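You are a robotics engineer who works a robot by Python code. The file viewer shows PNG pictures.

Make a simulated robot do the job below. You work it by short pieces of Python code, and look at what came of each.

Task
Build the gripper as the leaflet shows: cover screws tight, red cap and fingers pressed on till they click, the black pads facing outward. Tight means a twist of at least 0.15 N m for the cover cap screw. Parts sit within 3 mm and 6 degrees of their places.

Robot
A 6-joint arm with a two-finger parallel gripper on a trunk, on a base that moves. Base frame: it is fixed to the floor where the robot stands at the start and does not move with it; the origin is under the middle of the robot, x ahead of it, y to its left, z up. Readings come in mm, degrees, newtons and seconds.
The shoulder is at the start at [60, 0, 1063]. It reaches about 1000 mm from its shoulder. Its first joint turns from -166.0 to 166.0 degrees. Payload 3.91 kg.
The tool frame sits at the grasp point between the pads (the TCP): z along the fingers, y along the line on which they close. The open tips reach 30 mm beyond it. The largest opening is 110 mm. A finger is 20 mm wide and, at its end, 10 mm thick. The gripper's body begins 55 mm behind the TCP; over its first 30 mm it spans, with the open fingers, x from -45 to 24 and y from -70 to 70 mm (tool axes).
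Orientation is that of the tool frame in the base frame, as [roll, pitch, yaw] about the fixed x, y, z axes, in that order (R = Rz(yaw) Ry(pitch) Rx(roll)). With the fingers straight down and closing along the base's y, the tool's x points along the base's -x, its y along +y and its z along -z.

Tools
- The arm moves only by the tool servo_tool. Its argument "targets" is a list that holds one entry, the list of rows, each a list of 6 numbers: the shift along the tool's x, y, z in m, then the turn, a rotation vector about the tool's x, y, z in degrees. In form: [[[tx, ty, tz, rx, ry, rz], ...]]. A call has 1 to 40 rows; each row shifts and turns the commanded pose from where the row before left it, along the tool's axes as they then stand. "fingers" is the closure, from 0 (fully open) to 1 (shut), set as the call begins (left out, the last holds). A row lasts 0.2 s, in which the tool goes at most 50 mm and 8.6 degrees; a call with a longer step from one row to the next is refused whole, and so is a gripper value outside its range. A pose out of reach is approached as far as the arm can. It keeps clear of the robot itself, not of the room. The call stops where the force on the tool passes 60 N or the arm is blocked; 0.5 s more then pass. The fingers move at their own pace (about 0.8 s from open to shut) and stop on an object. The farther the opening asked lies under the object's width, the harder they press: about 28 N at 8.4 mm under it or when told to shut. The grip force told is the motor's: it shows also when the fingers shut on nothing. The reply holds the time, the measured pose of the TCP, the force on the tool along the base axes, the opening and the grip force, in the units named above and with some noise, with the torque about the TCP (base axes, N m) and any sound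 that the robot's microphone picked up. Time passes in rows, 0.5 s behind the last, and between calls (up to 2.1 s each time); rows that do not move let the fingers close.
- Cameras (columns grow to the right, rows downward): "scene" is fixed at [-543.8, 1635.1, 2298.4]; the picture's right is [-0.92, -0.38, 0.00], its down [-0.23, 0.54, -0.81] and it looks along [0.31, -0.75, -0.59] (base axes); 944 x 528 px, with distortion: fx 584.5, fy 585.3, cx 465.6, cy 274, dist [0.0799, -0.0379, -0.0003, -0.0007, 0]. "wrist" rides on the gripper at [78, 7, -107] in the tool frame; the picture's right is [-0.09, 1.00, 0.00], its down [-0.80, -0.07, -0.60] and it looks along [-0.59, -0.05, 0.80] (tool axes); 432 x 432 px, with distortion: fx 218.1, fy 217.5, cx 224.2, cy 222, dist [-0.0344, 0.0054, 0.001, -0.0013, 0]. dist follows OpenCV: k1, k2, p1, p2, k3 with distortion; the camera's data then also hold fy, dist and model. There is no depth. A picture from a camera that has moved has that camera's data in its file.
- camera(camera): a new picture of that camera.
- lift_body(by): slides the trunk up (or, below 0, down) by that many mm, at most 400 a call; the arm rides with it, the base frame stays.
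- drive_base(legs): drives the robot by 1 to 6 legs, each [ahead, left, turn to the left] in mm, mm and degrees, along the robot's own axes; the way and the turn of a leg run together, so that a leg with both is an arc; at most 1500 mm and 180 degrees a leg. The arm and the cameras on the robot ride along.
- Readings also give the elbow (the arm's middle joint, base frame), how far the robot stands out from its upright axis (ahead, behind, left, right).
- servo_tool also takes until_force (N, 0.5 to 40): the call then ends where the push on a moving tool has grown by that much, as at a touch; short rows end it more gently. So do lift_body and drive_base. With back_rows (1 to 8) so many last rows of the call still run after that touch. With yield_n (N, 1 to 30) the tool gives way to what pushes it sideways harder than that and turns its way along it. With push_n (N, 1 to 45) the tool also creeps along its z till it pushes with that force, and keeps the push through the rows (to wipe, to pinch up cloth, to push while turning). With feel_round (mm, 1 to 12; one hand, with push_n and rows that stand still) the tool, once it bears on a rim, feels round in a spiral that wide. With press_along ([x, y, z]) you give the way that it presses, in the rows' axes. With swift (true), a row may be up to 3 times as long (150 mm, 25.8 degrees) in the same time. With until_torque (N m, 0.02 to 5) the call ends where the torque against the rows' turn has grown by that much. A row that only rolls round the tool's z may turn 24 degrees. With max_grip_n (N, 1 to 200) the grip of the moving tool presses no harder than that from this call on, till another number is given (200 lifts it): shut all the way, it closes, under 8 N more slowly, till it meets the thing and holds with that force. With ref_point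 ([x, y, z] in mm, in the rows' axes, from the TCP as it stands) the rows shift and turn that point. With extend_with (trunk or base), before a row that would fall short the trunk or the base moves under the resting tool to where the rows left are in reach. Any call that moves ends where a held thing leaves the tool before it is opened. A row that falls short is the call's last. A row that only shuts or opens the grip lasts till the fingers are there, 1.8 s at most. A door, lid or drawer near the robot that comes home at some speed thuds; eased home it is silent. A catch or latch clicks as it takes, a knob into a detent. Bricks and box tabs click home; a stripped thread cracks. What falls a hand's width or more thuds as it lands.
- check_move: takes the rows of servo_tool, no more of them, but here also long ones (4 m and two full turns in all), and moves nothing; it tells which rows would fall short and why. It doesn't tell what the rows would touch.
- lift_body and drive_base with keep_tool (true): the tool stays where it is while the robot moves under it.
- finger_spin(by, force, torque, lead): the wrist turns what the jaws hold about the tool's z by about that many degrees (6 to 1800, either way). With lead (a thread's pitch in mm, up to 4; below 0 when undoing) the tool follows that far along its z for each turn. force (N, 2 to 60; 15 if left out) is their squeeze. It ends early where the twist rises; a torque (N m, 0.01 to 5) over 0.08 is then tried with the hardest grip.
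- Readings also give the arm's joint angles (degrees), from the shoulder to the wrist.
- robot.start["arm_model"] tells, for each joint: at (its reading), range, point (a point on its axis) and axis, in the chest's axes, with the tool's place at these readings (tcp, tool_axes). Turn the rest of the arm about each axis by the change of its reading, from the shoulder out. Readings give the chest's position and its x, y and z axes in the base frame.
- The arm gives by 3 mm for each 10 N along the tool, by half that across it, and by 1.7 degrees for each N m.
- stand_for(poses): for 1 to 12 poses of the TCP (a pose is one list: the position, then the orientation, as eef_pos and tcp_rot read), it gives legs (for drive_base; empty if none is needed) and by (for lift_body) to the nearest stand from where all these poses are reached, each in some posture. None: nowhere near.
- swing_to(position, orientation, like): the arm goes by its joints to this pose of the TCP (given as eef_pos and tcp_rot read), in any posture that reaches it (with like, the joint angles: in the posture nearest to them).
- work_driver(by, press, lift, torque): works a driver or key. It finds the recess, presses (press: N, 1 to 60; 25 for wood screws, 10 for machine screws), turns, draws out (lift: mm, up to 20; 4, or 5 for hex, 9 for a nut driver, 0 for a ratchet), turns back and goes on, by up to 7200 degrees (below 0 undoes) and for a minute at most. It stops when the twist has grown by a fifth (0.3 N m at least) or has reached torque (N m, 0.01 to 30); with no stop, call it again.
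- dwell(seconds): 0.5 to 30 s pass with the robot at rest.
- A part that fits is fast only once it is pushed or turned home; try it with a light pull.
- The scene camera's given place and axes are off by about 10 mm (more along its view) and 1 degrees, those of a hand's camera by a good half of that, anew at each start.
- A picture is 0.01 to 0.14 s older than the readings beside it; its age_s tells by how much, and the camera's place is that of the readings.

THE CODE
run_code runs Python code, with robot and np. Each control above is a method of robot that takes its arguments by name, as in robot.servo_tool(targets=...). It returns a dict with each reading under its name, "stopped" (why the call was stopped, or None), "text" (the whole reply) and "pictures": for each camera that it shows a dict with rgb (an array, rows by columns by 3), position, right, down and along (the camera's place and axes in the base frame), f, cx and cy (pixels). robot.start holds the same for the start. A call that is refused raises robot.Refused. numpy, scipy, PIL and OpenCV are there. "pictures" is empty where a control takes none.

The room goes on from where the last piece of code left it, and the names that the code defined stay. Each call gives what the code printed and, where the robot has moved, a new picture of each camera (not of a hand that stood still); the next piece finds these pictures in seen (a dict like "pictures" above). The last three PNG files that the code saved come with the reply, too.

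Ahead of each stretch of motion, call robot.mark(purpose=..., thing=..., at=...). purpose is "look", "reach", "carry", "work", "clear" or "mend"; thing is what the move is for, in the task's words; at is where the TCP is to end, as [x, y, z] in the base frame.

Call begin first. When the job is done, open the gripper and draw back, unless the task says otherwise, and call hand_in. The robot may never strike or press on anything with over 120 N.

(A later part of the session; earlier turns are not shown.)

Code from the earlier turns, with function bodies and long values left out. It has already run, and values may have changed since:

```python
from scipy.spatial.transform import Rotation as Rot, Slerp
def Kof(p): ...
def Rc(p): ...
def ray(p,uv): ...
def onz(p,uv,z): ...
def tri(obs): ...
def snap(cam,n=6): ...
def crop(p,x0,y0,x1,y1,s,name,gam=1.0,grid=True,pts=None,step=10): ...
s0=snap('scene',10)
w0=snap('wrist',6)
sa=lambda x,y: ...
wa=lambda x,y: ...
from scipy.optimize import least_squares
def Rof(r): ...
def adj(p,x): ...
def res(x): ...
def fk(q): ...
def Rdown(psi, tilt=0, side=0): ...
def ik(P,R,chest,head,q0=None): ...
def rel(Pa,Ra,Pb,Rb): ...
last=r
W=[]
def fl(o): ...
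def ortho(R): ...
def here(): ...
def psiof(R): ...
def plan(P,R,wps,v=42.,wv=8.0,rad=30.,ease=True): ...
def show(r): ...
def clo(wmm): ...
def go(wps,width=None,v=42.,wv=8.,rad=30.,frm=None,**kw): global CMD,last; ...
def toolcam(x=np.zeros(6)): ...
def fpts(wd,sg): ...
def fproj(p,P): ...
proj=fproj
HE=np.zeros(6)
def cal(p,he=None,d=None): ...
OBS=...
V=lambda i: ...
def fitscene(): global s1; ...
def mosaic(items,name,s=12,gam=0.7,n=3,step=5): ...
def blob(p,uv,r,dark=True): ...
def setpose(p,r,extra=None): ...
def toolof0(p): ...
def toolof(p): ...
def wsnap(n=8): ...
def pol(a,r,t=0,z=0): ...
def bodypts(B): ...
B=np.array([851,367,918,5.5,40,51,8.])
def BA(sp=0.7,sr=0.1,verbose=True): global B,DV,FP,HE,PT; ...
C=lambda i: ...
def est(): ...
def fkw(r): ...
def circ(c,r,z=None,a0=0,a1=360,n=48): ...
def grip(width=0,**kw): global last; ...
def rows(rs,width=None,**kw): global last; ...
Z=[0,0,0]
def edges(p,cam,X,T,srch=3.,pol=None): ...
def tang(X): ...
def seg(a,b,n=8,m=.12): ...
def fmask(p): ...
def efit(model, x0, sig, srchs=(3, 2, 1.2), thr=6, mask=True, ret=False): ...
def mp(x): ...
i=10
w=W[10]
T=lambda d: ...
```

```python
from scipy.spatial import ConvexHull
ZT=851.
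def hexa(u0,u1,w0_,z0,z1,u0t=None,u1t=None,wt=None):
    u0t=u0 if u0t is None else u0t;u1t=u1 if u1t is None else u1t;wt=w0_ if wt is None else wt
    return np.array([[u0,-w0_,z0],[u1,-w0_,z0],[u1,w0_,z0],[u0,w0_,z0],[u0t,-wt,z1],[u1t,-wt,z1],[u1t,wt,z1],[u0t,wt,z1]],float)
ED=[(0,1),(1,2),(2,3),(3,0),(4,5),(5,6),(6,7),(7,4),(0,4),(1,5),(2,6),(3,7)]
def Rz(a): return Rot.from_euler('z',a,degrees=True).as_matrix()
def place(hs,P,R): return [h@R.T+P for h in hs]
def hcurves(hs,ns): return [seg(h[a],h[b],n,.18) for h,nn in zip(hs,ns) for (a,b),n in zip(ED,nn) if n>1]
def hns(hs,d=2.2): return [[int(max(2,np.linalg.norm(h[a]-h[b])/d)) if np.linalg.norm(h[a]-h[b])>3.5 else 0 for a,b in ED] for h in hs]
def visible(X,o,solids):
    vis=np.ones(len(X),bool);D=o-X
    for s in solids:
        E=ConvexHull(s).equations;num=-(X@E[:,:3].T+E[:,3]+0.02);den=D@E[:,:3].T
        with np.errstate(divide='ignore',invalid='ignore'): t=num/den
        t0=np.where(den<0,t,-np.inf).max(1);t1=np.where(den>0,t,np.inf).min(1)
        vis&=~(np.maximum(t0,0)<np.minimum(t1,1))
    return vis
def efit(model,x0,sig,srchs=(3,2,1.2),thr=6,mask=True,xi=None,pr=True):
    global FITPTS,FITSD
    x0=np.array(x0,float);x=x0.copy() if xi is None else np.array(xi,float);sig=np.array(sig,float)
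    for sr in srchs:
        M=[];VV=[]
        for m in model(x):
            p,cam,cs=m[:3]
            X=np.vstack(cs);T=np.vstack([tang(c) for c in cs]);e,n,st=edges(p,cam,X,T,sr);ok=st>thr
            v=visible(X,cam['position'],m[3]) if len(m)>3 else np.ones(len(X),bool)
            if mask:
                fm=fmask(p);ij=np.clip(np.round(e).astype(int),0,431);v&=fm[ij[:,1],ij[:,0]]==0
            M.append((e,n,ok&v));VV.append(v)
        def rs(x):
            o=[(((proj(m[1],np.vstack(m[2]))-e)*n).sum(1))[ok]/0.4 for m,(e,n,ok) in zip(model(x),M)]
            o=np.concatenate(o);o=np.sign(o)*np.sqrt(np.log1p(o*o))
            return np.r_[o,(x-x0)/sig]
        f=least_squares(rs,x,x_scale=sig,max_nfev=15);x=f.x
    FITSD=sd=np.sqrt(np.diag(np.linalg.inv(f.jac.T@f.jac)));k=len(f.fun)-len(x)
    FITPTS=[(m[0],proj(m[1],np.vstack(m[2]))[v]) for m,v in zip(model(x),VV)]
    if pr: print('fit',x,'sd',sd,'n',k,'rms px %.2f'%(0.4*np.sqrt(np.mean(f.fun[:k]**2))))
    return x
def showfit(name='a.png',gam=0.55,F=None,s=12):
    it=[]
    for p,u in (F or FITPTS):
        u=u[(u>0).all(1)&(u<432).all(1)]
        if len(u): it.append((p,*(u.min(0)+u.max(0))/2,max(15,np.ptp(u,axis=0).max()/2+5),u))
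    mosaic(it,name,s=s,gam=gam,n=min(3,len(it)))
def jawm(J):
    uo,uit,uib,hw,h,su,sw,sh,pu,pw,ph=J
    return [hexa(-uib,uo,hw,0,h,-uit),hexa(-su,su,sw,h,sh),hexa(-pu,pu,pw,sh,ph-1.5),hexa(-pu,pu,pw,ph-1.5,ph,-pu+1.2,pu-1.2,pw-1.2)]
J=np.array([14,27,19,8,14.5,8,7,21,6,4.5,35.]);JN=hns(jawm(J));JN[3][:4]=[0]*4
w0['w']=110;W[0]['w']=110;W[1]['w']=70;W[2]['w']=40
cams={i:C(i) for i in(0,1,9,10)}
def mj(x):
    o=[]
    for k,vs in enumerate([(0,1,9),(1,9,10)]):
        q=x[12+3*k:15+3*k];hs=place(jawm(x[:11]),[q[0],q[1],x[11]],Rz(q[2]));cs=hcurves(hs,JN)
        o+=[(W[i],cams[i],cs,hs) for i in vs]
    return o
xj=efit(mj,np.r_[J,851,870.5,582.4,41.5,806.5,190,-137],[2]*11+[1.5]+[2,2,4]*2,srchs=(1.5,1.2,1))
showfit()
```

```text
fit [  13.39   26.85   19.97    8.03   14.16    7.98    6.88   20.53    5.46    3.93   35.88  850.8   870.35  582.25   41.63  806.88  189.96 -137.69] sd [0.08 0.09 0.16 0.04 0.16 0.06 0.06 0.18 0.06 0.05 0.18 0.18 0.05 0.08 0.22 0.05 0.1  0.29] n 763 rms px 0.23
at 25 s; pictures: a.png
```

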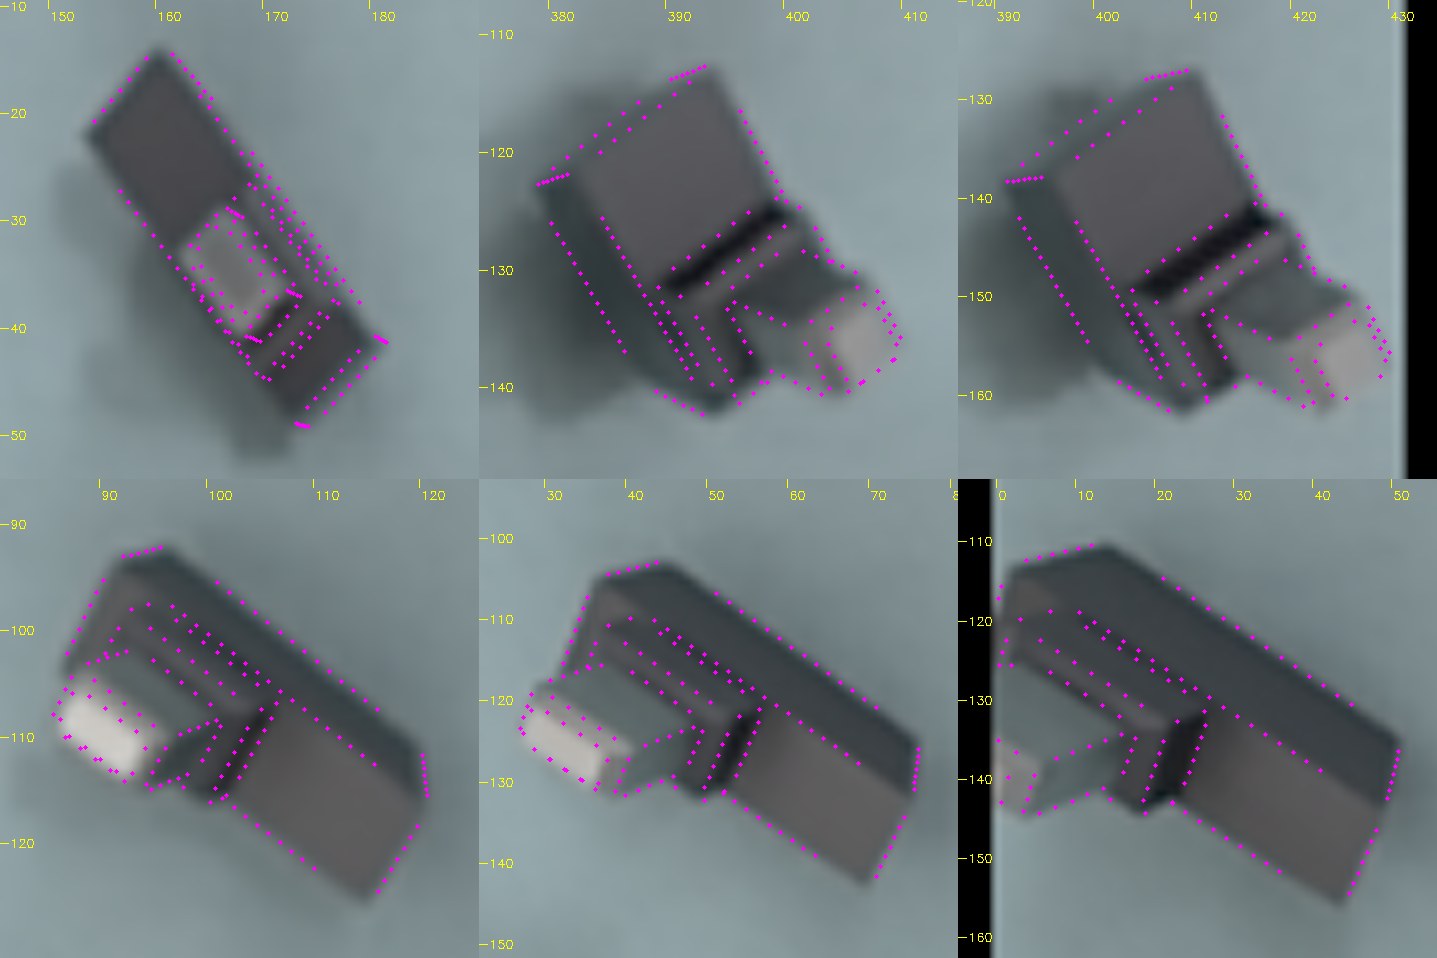

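```python
J=xj[:11];ZT=xj[11];jaw3=xj[12:15];jaw2=xj[15:18]
lg=T({0:(128.5,112.5),1:(363.5,221.5)});print(lg,PT['lf1'])
robot.mark(purpose='clear',thing='cone piston',at=[B[0],B[1],1000])
grip(28)
P,R=est()
robot.mark(purpose='reach',thing='jaw',at=[jaw3[0],jaw3[1],903])
Rj=Rdown(jaw3[2])
go([([P[0],P[1],1003],Rdown(0)),([jaw3[0],jaw3[1],975],Rj),([jaw3[0],jaw3[1],912],Rj)],frm=(P,R),rad=18,v=35)
w=wsnap()
def fitjaw(w,q,z=None,sr=(5,3,1.5,1)):
    c=cal(w);z=ZT if z is None else z
    def m(x):
        hs=place(jawm(J),x[:3],Rz(x[3]));return [(w,c,hcurves(hs,JN),hs)]
    x=efit(m,[q[0],q[1],z,q[2]],[3,3,1,4],srchs=sr);showfit()
    print('in tool',c['R'].T@(x[:3]-c['P']),'dpsi',(x[3]-psiof(c['R'])+90)%180-90);return x,c
x,c=fitjaw(w,jaw3)
```

```text
(array([967.06, 528.24, 936.97]), [0.29, 0.29]) [934.01 380.76 856.3 ]
t 26.1 stop None | eef [851.8, 367.1, 955.8] [-179.9, 0.1, -179.8] | cam-tool [851.45 366.12 955.24] psi 0.27 zax [-0.05 -0.03] | F [-0.8, 0.1, 0.2] T [0.02, 0.02, -0.01] w 28.5 gf 0.2 j [-18.3, 26.4, 0.0, 114.0, -0.2, 39.6, 18.7] trunk 62.0 ['mean force: [-0.17, 0.02, 0.14]', "joints allow a turn about the tool's z of: [150.0, -190.0]"]
t 28.8 stop None | eef [866.6, 582.5, 910.0] [-179.8, -0.2, -138.4] | cam-tool [867.59 581.47 909.59] psi 41.71 zax [-0.16 -0.16] | F [0.1, 0.1, 0.4] T [0.01, 0.01, -0.02] w 28.5 gf 0.1 j [-44.1, 40.6, 0.0, 98.7, -0.3, 40.9, 3.1] trunk 62.0 ["joints allow a turn about the tool's z of: [170.0, -170.0]"]
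fit [869.36 582.22 849.59  41.41] sd [0.19 0.13 0.49 0.24] n 126 rms px 0.28
in tool [-2.08 -1.22 60.2 ] dpsi -0.24546856728980515
at 29 s; pictures: scene, wrist, a.png
```

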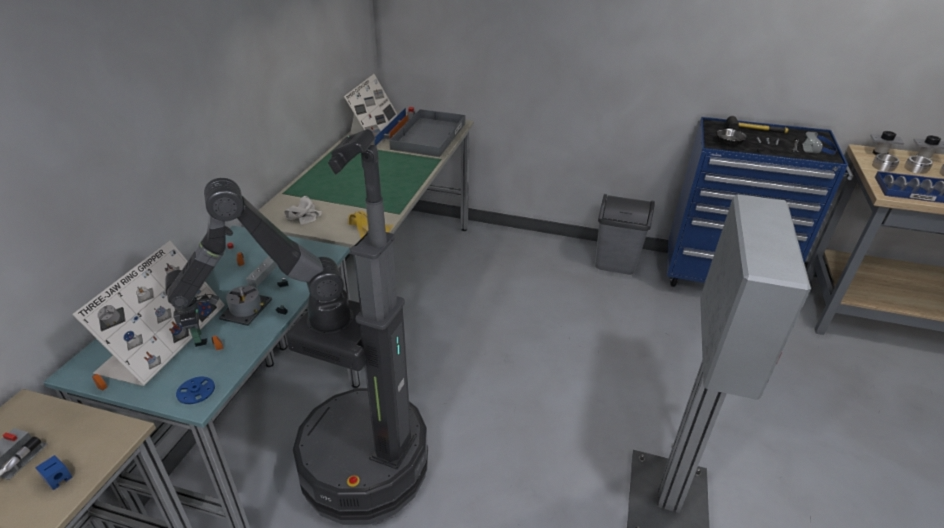

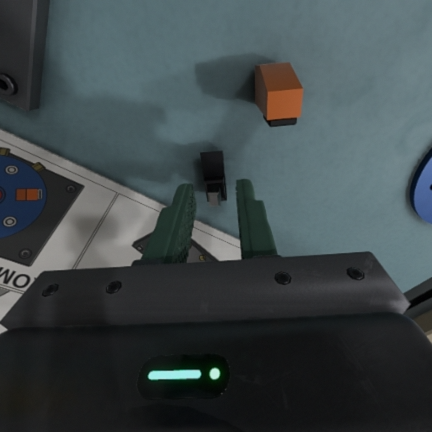

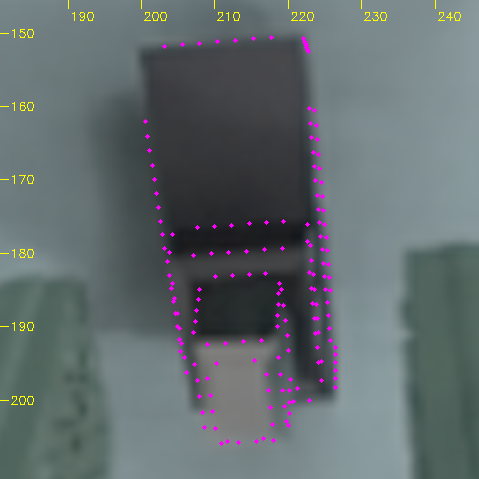

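```python
rows([[-1.8,-1.2,3.5,0,0,0.2],[0,0,3.5]])
grip(0)
th=B[3];RJ=36.0
tgt=B[:3]+pol(th,RJ)
robot.mark(purpose='carry',thing='jaw',at=[tgt[0],tgt[1],958])
rows([[0,0,-3],[0,0,-6],[0,0,-8]])
w=wsnap()
def heldjaw(w,ang,z=53,x0=None):
    tc=toolcam(HE);F=np.diag([-1.,1,-1])
    def m(x):
        hs=place(jawm(J),x[:3],F@Rz(x[3]));return [(w,tc,hcurves(hs,JN),hs)]
    return efit(m,[0,0,z,ang] if x0 is None else x0,[2,.5,1.5,1],srchs=(3,1.5,1))
hj=heldjaw(w,0);showfit()
```

```text
t 30.3 stop None | eef [870.1, 582.6, 905.0] [-179.8, -0.2, -138.4] | cam-tool [870.4  581.34 903.52] psi 41.61 zax [-0.09 -0.22] | F [0.7, -0.4, -0.3] T [-0.02, -0.03, 0.03] w 28.5 gf 0.1 j [-43.9, 41.5, 0.0, 98.6, -0.3, 40.0, 3.0] trunk 62.0 ["joints allow a turn about the tool's z of: [170.0, -170.0]"]
t 31.1 stop None | eef [870.5, 582.4, 905.2] [-179.8, -0.4, -138.5] | cam-tool [870.81 581.1  903.81] psi 41.61 zax [-0.14 -0.3 ] | F [0.2, -0.3, -0.1] T [0.01, 0.0, -0.04] w 7.3 gf 28.0 j [-43.9, 41.5, 0.0, 98.5, -0.3, 40.2, 3.0] trunk 62.0 ['mean force: [0.05, -0.19, 0.14]', "joints allow a turn about the tool's z of: [170.0, -170.0]"]
t 32.2 stop None | eef [871.4, 583.2, 922.5] [-179.8, -0.4, -138.5] | cam-tool [871.16 582.86 921.  ] psi 41.63 zax [-0.16 -0.28] | F [0.1, -0.5, -1.1] T [0.0, 0.02, -0.03] w 7.3 gf 28.1 j [-43.8, 39.5, 0.0, 97.8, -0.3, 42.9, 2.9] trunk 62.0 ["joints allow a turn about the tool's z of: [170.0, -170.0]"]
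fit [-1.04  0.01 54.73 -0.16] sd [0.28 0.16 0.63 0.53] n 48 rms px 0.24
at 32 s; pictures: scene, wrist, a.png
```

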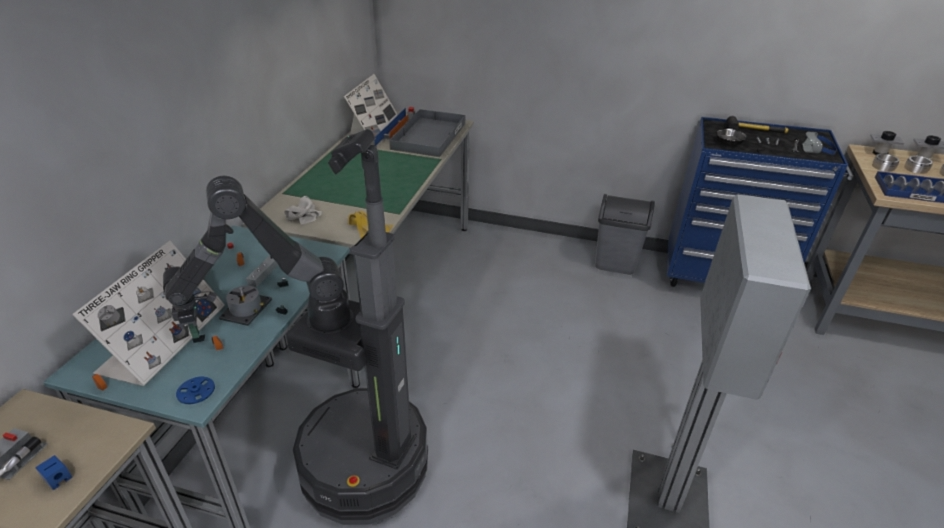

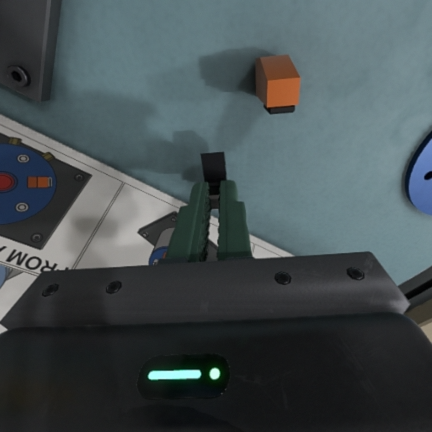

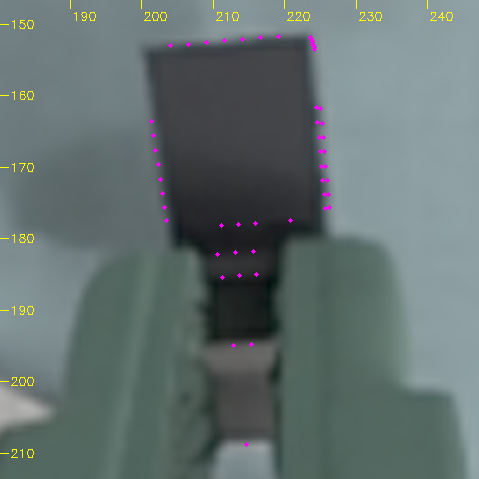

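```python
def bodycurves(b):
    c=np.array(b[:3]);th,rh,re,hw,Rb,r0=b[3:9];cs=[circ(c,Rb,n=72)]
    for k in range(3):
        a=th+120*k;cs+=[seg(c+pol(a,17,hw),c+pol(a,re,hw),10),seg(c+pol(a,17,-hw),c+pol(a,re,-hw),10),seg(c+pol(a,re,hw),c+pol(a,re,-hw),5,.2),circ(c+pol(a+60,rh),r0,n=12)]
    return cs
def cyl(c,r,z0,z1): return np.vstack([circ(c,r,z0,n=16),circ(c,r,z1,n=16)])
cams={i:C(i) for i in(0,1,2,9,10)}
BE=efit(lambda x:[(W[i],cams[i],bodycurves(x),[cyl(B,18,925,950)] if i==9 else []) for i in(1,2,9,10)],np.r_[B,56,4.2],[1]*9,srchs=(1.5,1))
def loc(w,solids=lambda c:[],curves=None,sr=(5,2.5,1.2),name='a.png'):
    cs=bodycurves(BE) if curves is None else curves
    def m(d):
        c=cal(w,None,d);return [(w,c,cs,solids(c))]
    d=efit(m,np.zeros(6),[.08]*3+[1.2]*3,srchs=sr);DV[w['i']]=d
    if name: showfit(name,0.8,s=22)
    c=cal(w,None,d);print('pose',c['P'],'psi %.2f'%psiof(c['R']),'tilt',np.degrees(c['R'][:2,2]));return c
P,R=est();th=BE[3];pre=BE[:3]+pol(th,40)
go([([P[0]-3,P[1]-25,995],Rdown(36)),([pre[0],pre[1],1012],Rdown(th)),([pre[0],pre[1],981],Rdown(th))],frm=(P,R),rad=25,v=28)
w=wsnap();hj=heldjaw(w,0,54.2)
FD=np.diag([-1.,1,-1])
def jawsol(c,hj): return place(place([h*1.08 for h in jawm(J)],hj[:3],FD@Rz(hj[3])),c['P'],c['R'])
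rodsol=[cyl(BE,7.5,900,954)]
c=loc(w,lambda c:rodsol+jawsol(c,hj))
def jawrel(c,hj,a):
    q=c['P']+c['R']@hj[:3]-BE[:3];u=c['R']@FD@Rz(hj[3])@[1,0,0];print('jaw r,t,z',Rz(-a)@q,'ang err',(np.degrees(np.arctan2(u[1],u[0]))-a+180)%360-180)
jawrel(c,hj,th)
```

```text
fit [848.83 367.37 919.82   5.43  39.87  50.68   8.36  55.82   3.7 ] sd [0.03 0.02 0.08 0.04 0.05 0.05 0.03 0.03 0.03] n 527 rms px 0.14
t 35.1 stop None | eef [888.3, 370.5, 981.5] [179.8, -0.1, -174.9] | cam-tool [888.97 369.01 980.93] psi 5.34 zax [-0.13  0.17] | F [-0.3, -0.4, -0.9] T [-0.02, 0.01, 0.01] w 7.3 gf 27.9 j [-16.6, 26.7, 0.0, 106.4, 0.3, 46.9, 11.6] trunk 62.0 ["joints allow a turn about the tool's z of: [160.0, -180.0]"]
fit [-0.8   1.53 54.16 -0.52] sd [0.3  0.14 0.66 0.46] n 40 rms px 0.21
fit [ 0.01  0.01  0.04 -0.07  0.17 -0.08] sd [0.08 0.07 0.05 0.09 0.11 0.11] n 148 rms px 0.12
pose [888.57 369.92 981.13] psi 5.26 tilt [-0.13  0.19]
jaw r,t,z [40.51  0.5   7.16] ang err -0.6878973496227445
at 35 s; pictures: scene, wrist, a.png
```

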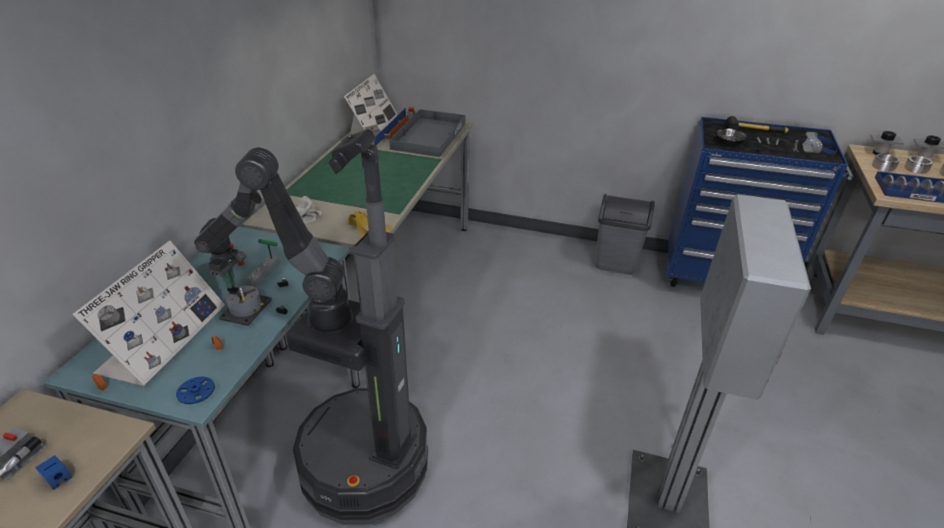

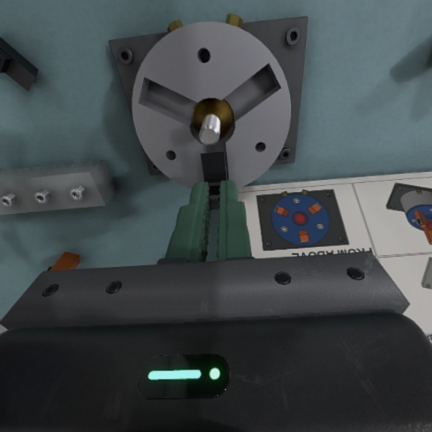

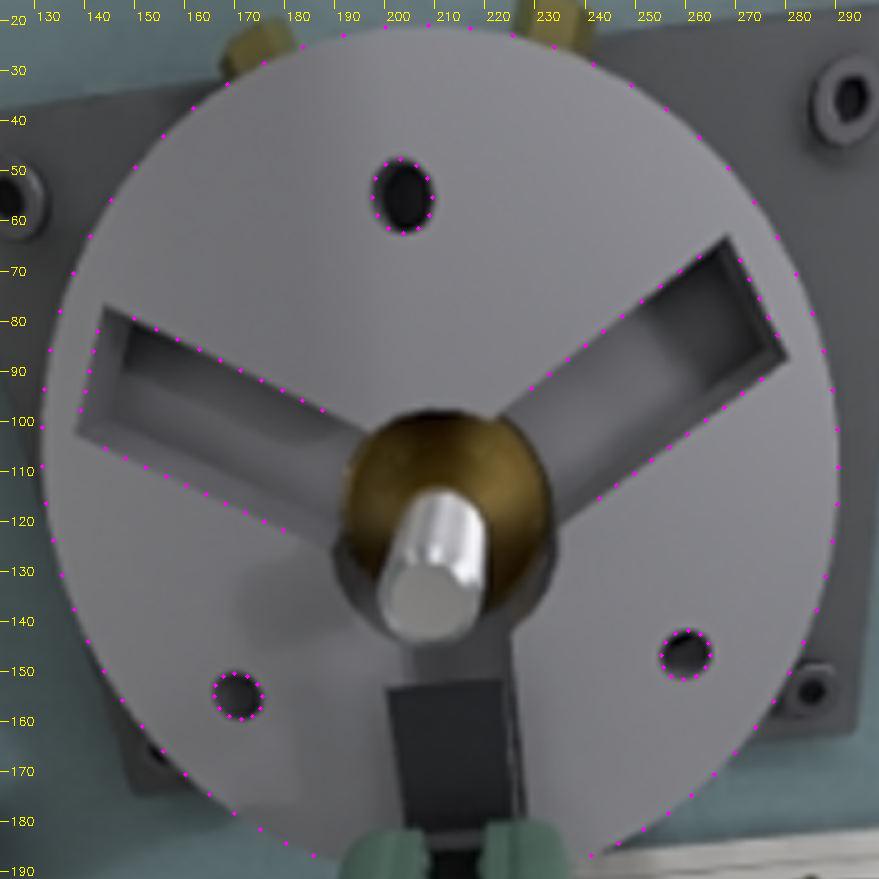

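```python
hj=np.array([-0.85,0,54.2,-0.16]);jawrel(c,hj,th)
rows([[4.5,1.0,1.5,0,0,-0.3],[0,0,2],[0,0,2],[0,0,2],[0,0,2]]+[[0,0,3]]*3+[[0,0,1.5]]*5,until_force=6)
w=wsnap();c=loc(w,lambda c:rodsol+jawsol(c,hj));jawrel(c,hj,th)
```

```text
jaw r,t,z [40.55 -1.03  7.11] ang err -0.33221347308068516
t 36.5 stop stopped in row 4: the force on the tool changed by as much as was asked; the commanded pose now lies on the row's line, as far along as the tool got | eef [882.0, 371.2, 974.7] [179.8, -0.1, -174.9] | cam-tool [883.51 371.49 973.66] psi 5.29 zax [-0.11  0.31] | F [-0.1, -0.8, -0.8] T [0.02, 0.02, 0.0] w 7.2 gf 27.8 j [-17.2, 27.0, 0.0, 107.7, 0.4, 45.4, 12.1] trunk 62.0 ["joints allow a turn about the tool's z of: [160.0, -180.0]", "stopped in row 4: the force on the tool changed by as much as was asked; the commanded pose now lies on the row's line, as far along as the tool got"]
fit [-0.01  0.01  0.04 -0.11  0.48  0.07] sd [0.07 0.07 0.05 0.08 0.1  0.11] n 145 rms px 0.12
pose [882.65 371.82 974.25] psi 5.23 tilt [-0.12  0.24]
jaw r,t,z [34.85  1.47  0.23] ang err -0.3575850774153082
at 36 s; pictures: scene, wrist, a.png
```

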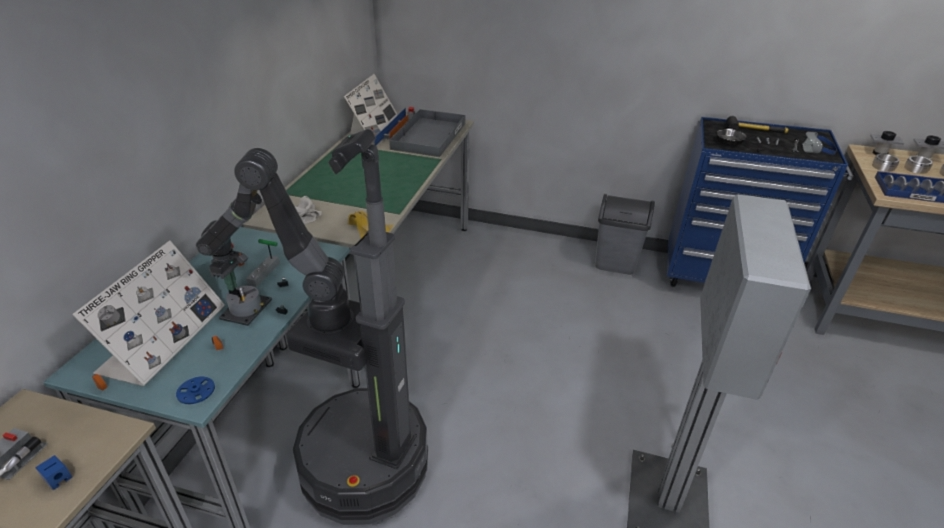

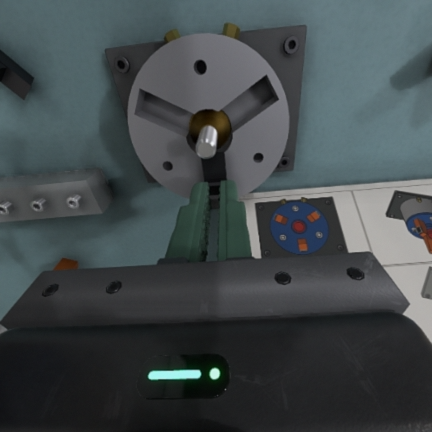

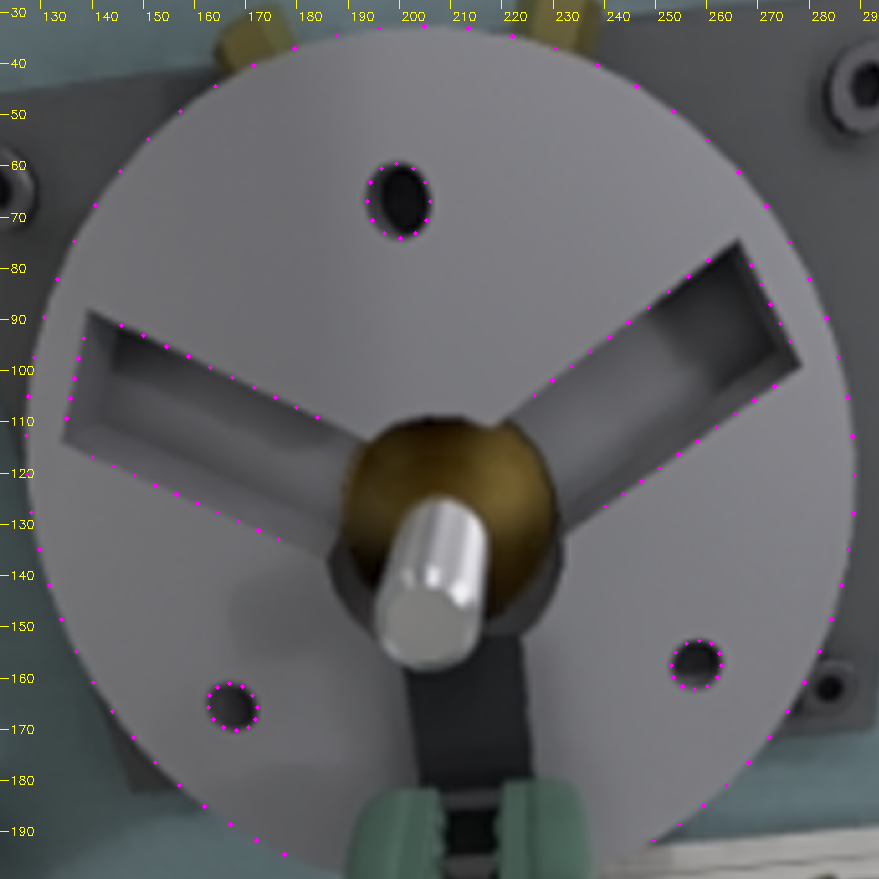

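```python
rows([[-1.0,-0.6,0,0,0,-0.3],[0,-0.4,0],[0,-0.3,0],[0,-0.3,0]]+[Z]*8,push_n=4)
w=wsnap();c=loc(w,lambda c:rodsol+jawsol(c,hj));jawrel(c,hj,th)
```

```text
t 39.2 stop None | eef [882.7, 369.9, 962.8] [179.5, 0.3, -174.3] | cam-tool [884.3  369.57 963.65] psi 5.83 zax [0.32 0.54] | F [0.1, 0.4, -1.1] T [-0.02, -0.02, -0.03] w 7.2 gf 28.0 j [-16.9, 28.3, 0.0, 108.4, 0.4, 42.9, 11.3] trunk 62.0 ['mean force: [-0.08, -0.06, -1.06]', "joints allow a turn about the tool's z of: [160.0, -180.0]"]
fit [-0.02  0.   -0.   -0.    0.52 -0.3 ] sd [0.07 0.07 0.05 0.07 0.09 0.1 ] n 145 rms px 0.13
pose [883.5  370.26 962.92] psi 5.76 tilt [0.28 0.52]
jaw r,t,z [ 35.95   0.07 -11.09] ang err 0.17258233292670866
at 39 s; pictures: scene, wrist, a.png
```

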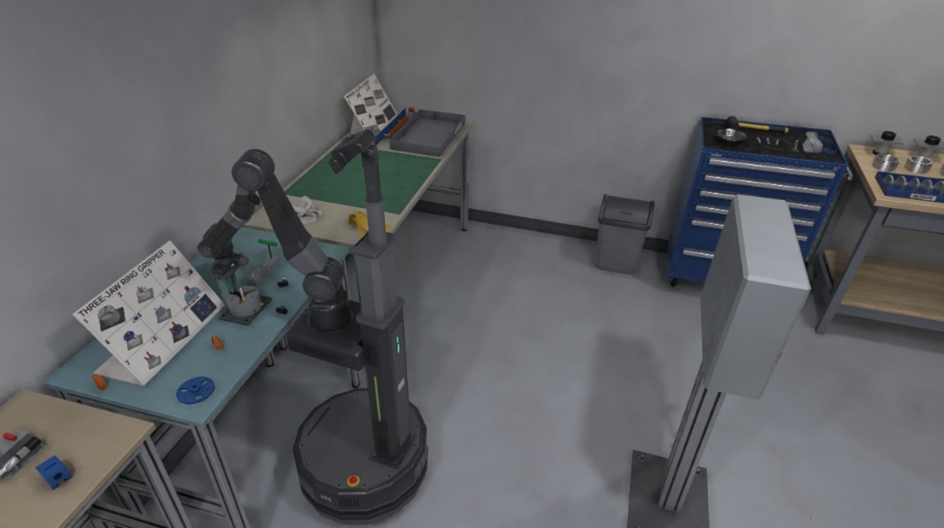

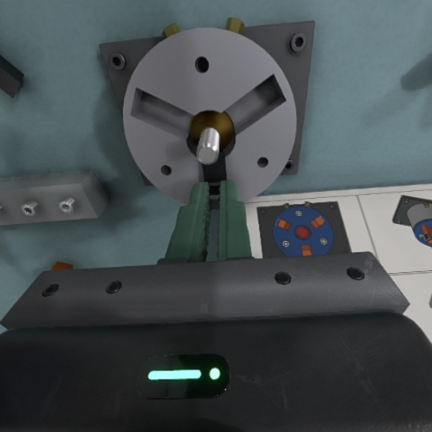

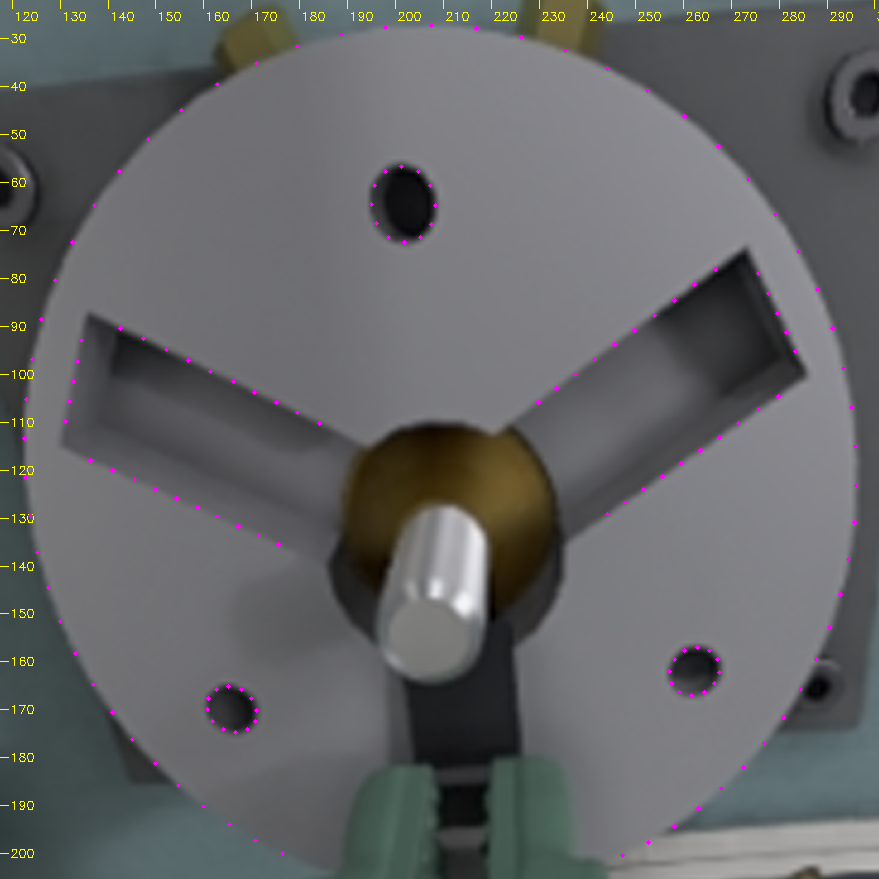

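```python
rows([[0,0,1.5]]*5,until_force=5)
w=wsnap();c=loc(w,lambda c:rodsol+jawsol(c,hj),name=None);jawrel(c,hj,th)
if c['P'][2]<961:
    robot.mark(purpose='clear',thing='jaw',at=[c['P'][0],c['P'][1],1000])
    grip(26)
    P,R=est();Rj=Rdown(jaw2[2]+180)
    robot.mark(purpose='reach',thing='jaw',at=[jaw2[0],jaw2[1],904])
    go([([P[0],P[1],998],Rdown(th)),([jaw2[0],jaw2[1],980],Rj),([jaw2[0],jaw2[1],912],Rj)],frm=(P,R),rad=18,v=35)
    w=wsnap();x,c=fitjaw(w,jaw2)
```

```text
t 40.9 stop stopped in row 5: the force on the tool changed by as much as was asked; the commanded pose now lies on the row's line, as far along as the tool got | eef [883.6, 370.5, 957.5] [179.7, 0.3, -174.3] | cam-tool [883.76 370.13 957.77] psi 5.84 zax [-0.03  0.35] | F [0.0, -0.1, -0.5] T [-0.02, 0.0, 0.0] w 7.2 gf 28.3 j [-16.9, 29.0, 0.0, 108.4, 0.3, 42.3, 11.4] trunk 62.0 ["joints allow a turn about the tool's z of: [160.0, -180.0]", "stopped in row 5: the force on the tool changed by as much as was asked; the commanded pose now lies on the row's line, as far along as the tool got"]
fit [-0.01  0.01 -0.   -0.01  0.3   0.8 ] sd [0.07 0.07 0.05 0.06 0.08 0.09] n 149 rms px 0.15
pose [883.67 370.62 958.43] psi 5.77 tilt [0.11 0.33]
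jaw r,t,z [ 35.98   0.24 -15.58] ang err 0.176307465781548
t 41.7 stop None | eef [885.0, 370.6, 958.0] [179.8, 0.2, -174.3] | cam-tool [883.94 370.73 958.68] psi 5.82 zax [0.12 0.37] | F [-0.1, 0.9, -0.1] T [0.02, 0.02, 0.0] w 26.3 gf 0.2 j [-17.0, 29.1, 0.0, 108.3, 0.3, 42.4, 11.4] trunk 62.0 ['mean force: [-0.07, -0.01, 0.18]', "joints allow a turn about the tool's z of: [160.0, -180.0]"]
t 44.8 stop None | eef [805.2, 187.7, 913.1] [179.9, 0.1, -137.8] | cam-tool [805.49 187.24 912.59] psi 42.16 zax [-0.13  0.15] | F [0.4, 0.0, -0.1] T [0.0, 0.01, 0.0] w 26.3 gf 0.1 j [13.0, 31.6, 0.0, 118.5, 0.2, 30.0, -54.8] trunk 62.0 ["joints allow a turn about the tool's z of: [220.0, -110.0]"]
fit [ 805.7   189.01  851.21 -138.  ] sd [0.18 0.12 0.41 0.21] n 151 rms px 0.24
in tool [-1.24  0.74 61.64] dpsi -0.1772769425759293
at 45 s; pictures: scene, wrist, a.png
```

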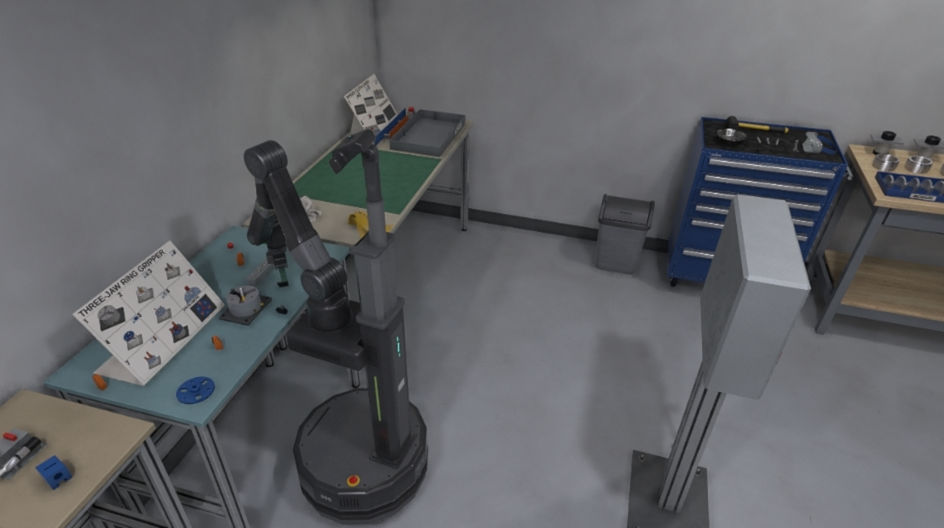

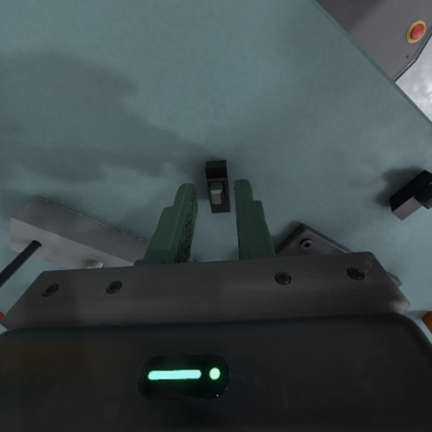

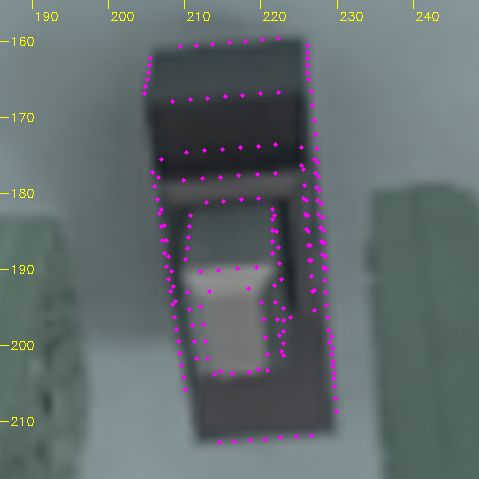

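```python
rows([[-1.2,0.75,4.5,0,0,0.15],[0,0,4]])
grip(0)
a=th-120;tgt=BE[:3]+pol(a,RJ)
robot.mark(purpose='carry',thing='jaw',at=[tgt[0],tgt[1],958])
w=wsnap();hj=heldjaw(w,180,53.2);showfit('b.png')
P,R=est();pre=BE[:3]+pol(a,39);Rt=Rdown(a+180)
def lift_go(wps,frm,soft=(3,7),v=28,rad=25,**kw):
    global last
    P,R=frm;h=sum(soft)
    rs=[[0,0,-s/1000,0,0,0] for s in soft]+plan(P-R[:,2]*h,R,wps,v,8.,rad)
    while rs:
        last=robot.servo_tool(targets=[rs[:40]],**kw);rs=rs[40:]
        if last['stopped']: break
    show(last)
lift_go([([P[0]+3,P[1]+20,990],Rdown(48)),([pre[0],pre[1],1000],Rt),([pre[0],pre[1],980],Rt)],(P,R))
w=wsnap()
def jawin(a,r=36): return place([h*1.03 for h in jawm(J)],np.r_[BE[:2],904.5]+pol(a,r),Rz(a))
c=loc(w,lambda c:rodsol+jawsol(c,hj)+jawin(th));jawrel(c,hj,a)
```

```text
t 45.4 stop None | eef [807.0, 191.5, 903.9] [179.8, 0.0, -137.8] | cam-tool [806.85 190.3  903.04] psi 42.17 zax [-0.14  0.23] | F [0.1, 0.7, -0.6] T [0.04, -0.01, 0.01] w 26.3 gf 0.0 j [12.4, 33.1, 0.0, 118.9, 0.2, 28.1, -54.3] trunk 62.0 ["joints allow a turn about the tool's z of: [220.0, -120.0]"]
t 46.2 stop None | eef [807.0, 191.4, 904.0] [179.8, 0.0, -137.8] | cam-tool [806.8  190.23 903.22] psi 42.16 zax [-0.17  0.25] | F [-0.3, -1.0, -0.4] T [0.0, -0.01, 0.0] w 7.3 gf 28.0 j [12.4, 33.1, 0.0, 118.8, 0.3, 28.2, -54.3] trunk 62.0 ['mean force: [0.36, -0.01, 0.71]', "joints allow a turn about the tool's z of: [220.0, -120.0]"]
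fit [  0.68  -0.01  53.02 179.4 ] sd [0.34 0.17 0.74 0.71] n 41 rms px 0.21
t 48.8 stop None | eef [831.2, 335.5, 978.0] [-179.8, -0.4, -114.9] | cam-tool [830.3  335.18 977.37] psi 65.33 zax [-0.11 -0.47] | F [-0.1, 0.0, -0.1] T [0.0, -0.04, 0.0] w 7.2 gf 28.3 j [-14.1, 21.1, 0.0, 116.4, -0.7, 42.6, -50.1] trunk 62.0 ["joints allow a turn about the tool's z of: [220.0, -120.0]"]
fit [ 0.   -0.    0.02  0.66 -0.24 -0.05] sd [0.07 0.08 0.07 0.11 0.11 0.19] n 88 rms px 0.12
pose [831.41 335.1  977.63] psi 65.23 tilt [-0.05 -0.46]
jaw r,t,z [37.67 -2.28  4.8 ] ang err -0.7965858656687885
at 49 s; pictures: scene, wrist, b.png, a.png
```

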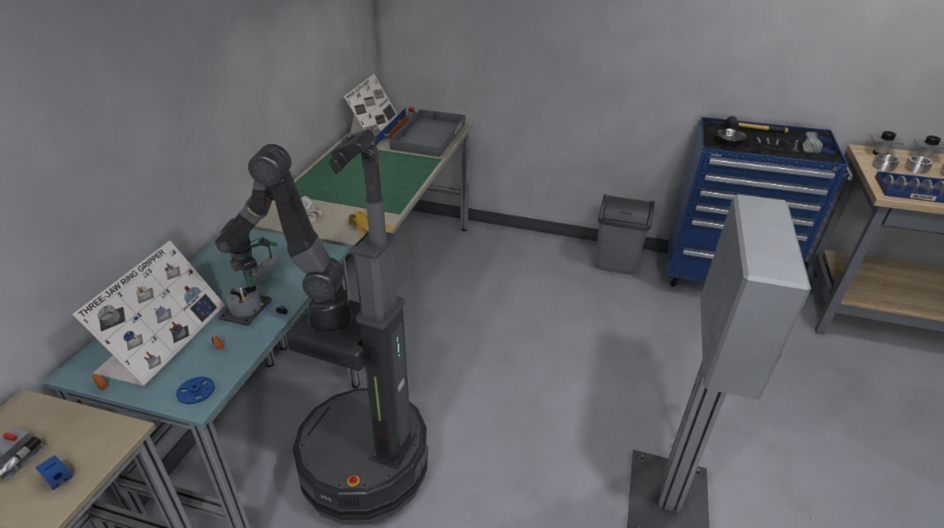

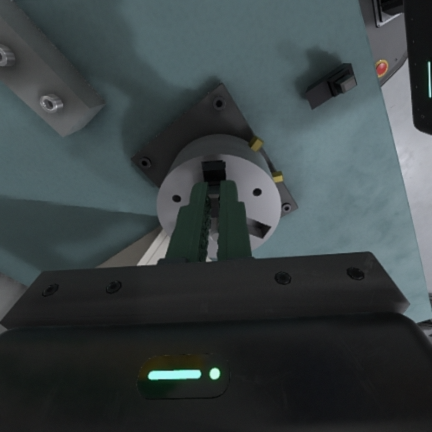

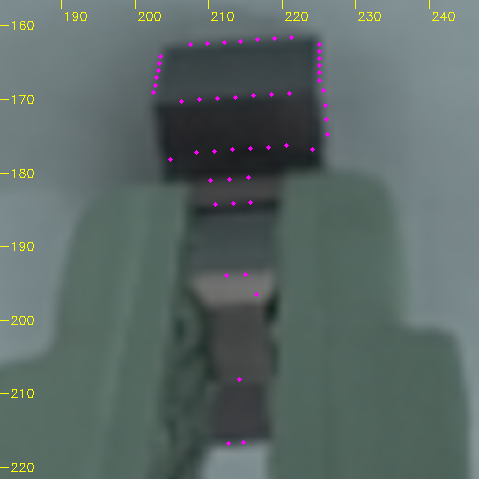

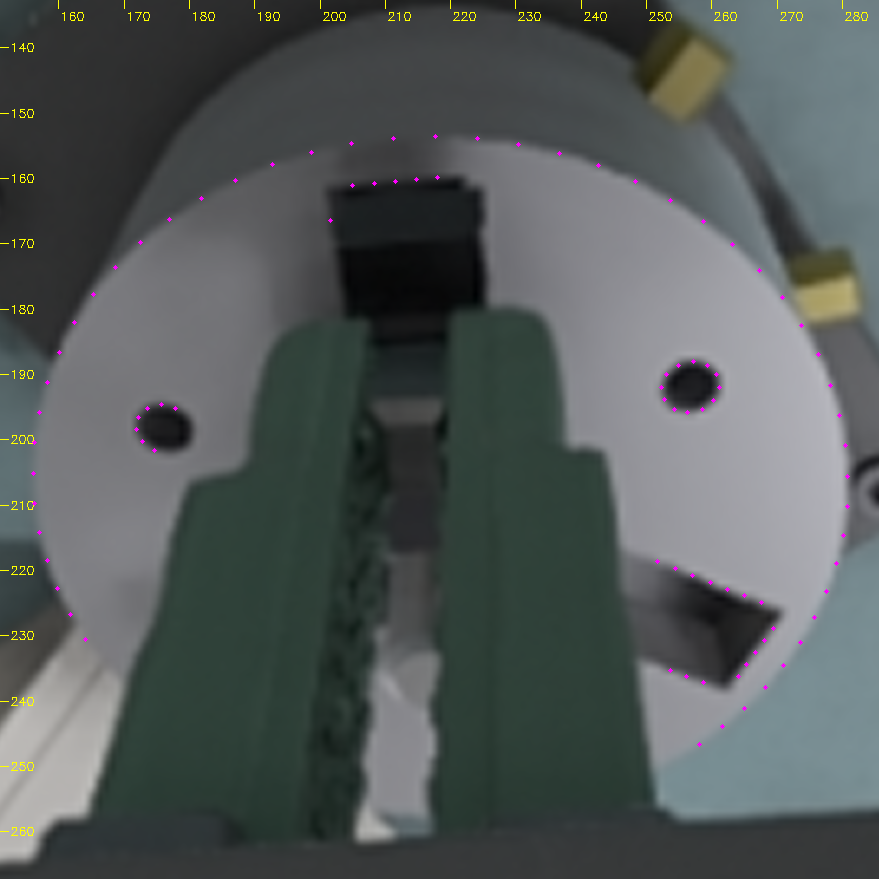

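```python
hj[3]=179.8
def row_to(c,Pt,Rt,off=(0,0,0)):
    r_=rel(c['P'],c['R'],np.array(Pt)-Rt@np.array(off),Rt);return [v*1000 for v in r_[:3]]+r_[3:]
rw=row_to(c,BE[:3]+pol(a,35.9,0,1.3),Rt,hj[:3]);print(np.array(rw))
rows([rw])
w=wsnap();c=loc(w,lambda c:rodsol+jawsol(c,hj)+jawin(th),name=None);jawrel(c,hj,a)
```

```text
[-1.4  -2.4   3.49 -0.15 -0.43 -0.19]
t 49.4 stop None | eef [835.3, 336.0, 974.3] [-179.7, 0.2, -114.4] | cam-tool [834.41 336.   973.64] psi 65.70 zax [0.18 0.1 ] | F [-1.0, 0.7, -0.8] T [-0.03, -0.04, 0.0] w 7.2 gf 27.7 j [-13.8, 21.8, 0.0, 116.1, 0.1, 41.7, -51.6] trunk 62.0 ["joints allow a turn about the tool's z of: [220.0, -120.0]"]
fit [ 0.01  0.01  0.02 -0.66  0.4   0.22] sd [0.07 0.08 0.07 0.11 0.1  0.18] n 92 rms px 0.11
pose [834.2  336.4  974.19] psi 65.67 tilt [0.25 0.09]
jaw r,t,z [34.75 -0.24  1.35] ang err 0.0368970392993333
at 49 s; pictures: scene, wrist
```

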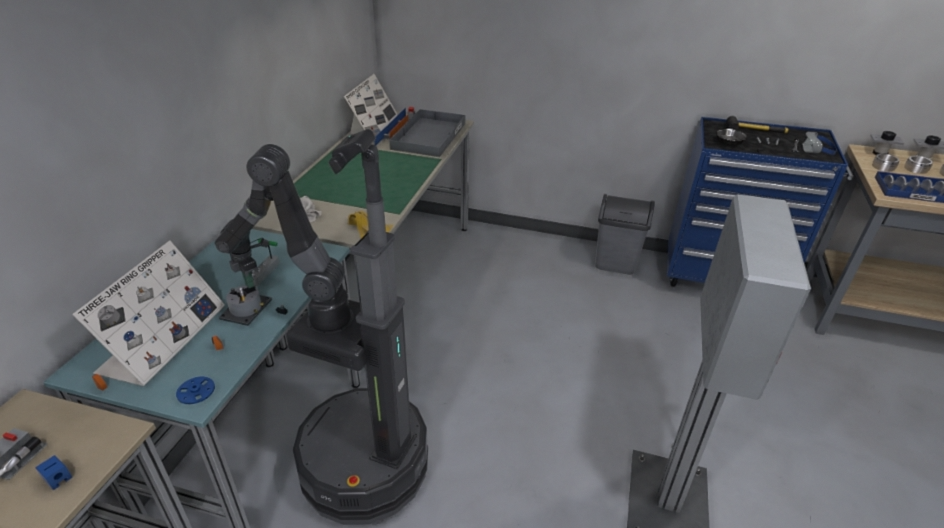

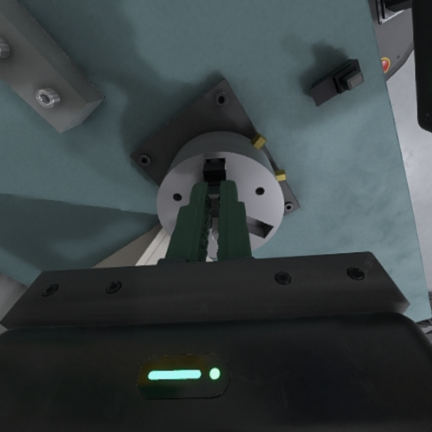

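```python
rows([[0.8,-0.2,1.5],[0,0,2]]+[[0,0,3.5]]*3+[[0,0,1.5]]*5,until_force=6)
w=wsnap();c=loc(w,lambda c:rodsol+jawsol(c,hj)+jawin(th),name=None);jawrel(c,hj,a)
ii=[w['i']-2,w['i']-1,w['i'],1];cams={i:C(i) for i in ii}
def m(x):
    hs=place(jawm(J),x[:3],Rz(x[3]));cs=hcurves(hs,JN);return [(W[i],cams[i],cs,hs) for i in ii]
x=efit(m,[711,331.5,ZT,184],[2,2,.7,3],srchs=(4,2,1));showfit();jaw1=x[[0,1,3]]
```

```text
t 51.9 stop stopped in row 10: the force on the tool changed by as much as was asked; the commanded pose now lies on the row's line, as far along as the tool got | eef [834.3, 333.7, 958.4] [-179.9, 0.3, -114.4] | cam-tool [833.48 333.77 956.4 ] psi 65.76 zax [0.09 0.12] | F [-1.9, 1.4, 1.6] T [-0.01, 0.06, -0.03] w 7.2 gf 28.5 j [-13.4, 24.4, 0.0, 116.9, 0.1, 38.4, -51.9] trunk 62.0 ["joints allow a turn about the tool's z of: [220.0, -120.0]", "stopped in row 10: the force on the tool changed by as much as was asked; the commanded pose now lies on the row's line, as far along as the tool got"]
fit [-0.02 -0.01  0.03  0.38  0.42 -0.2 ] sd [0.07 0.08 0.07 0.09 0.09 0.17] n 87 rms px 0.13
pose [834.26 334.15 957.2 ] psi 65.70 tilt [0.17 0.16]
jaw r,t,z [ 36.74   0.66 -15.64] ang err 0.07461587422608318
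fit [710.72 331.37 851.68 184.07] sd [0.08 0.06 0.21 0.15] n 446 rms px 0.21
at 52 s; pictures: scene, wrist, a.png
```

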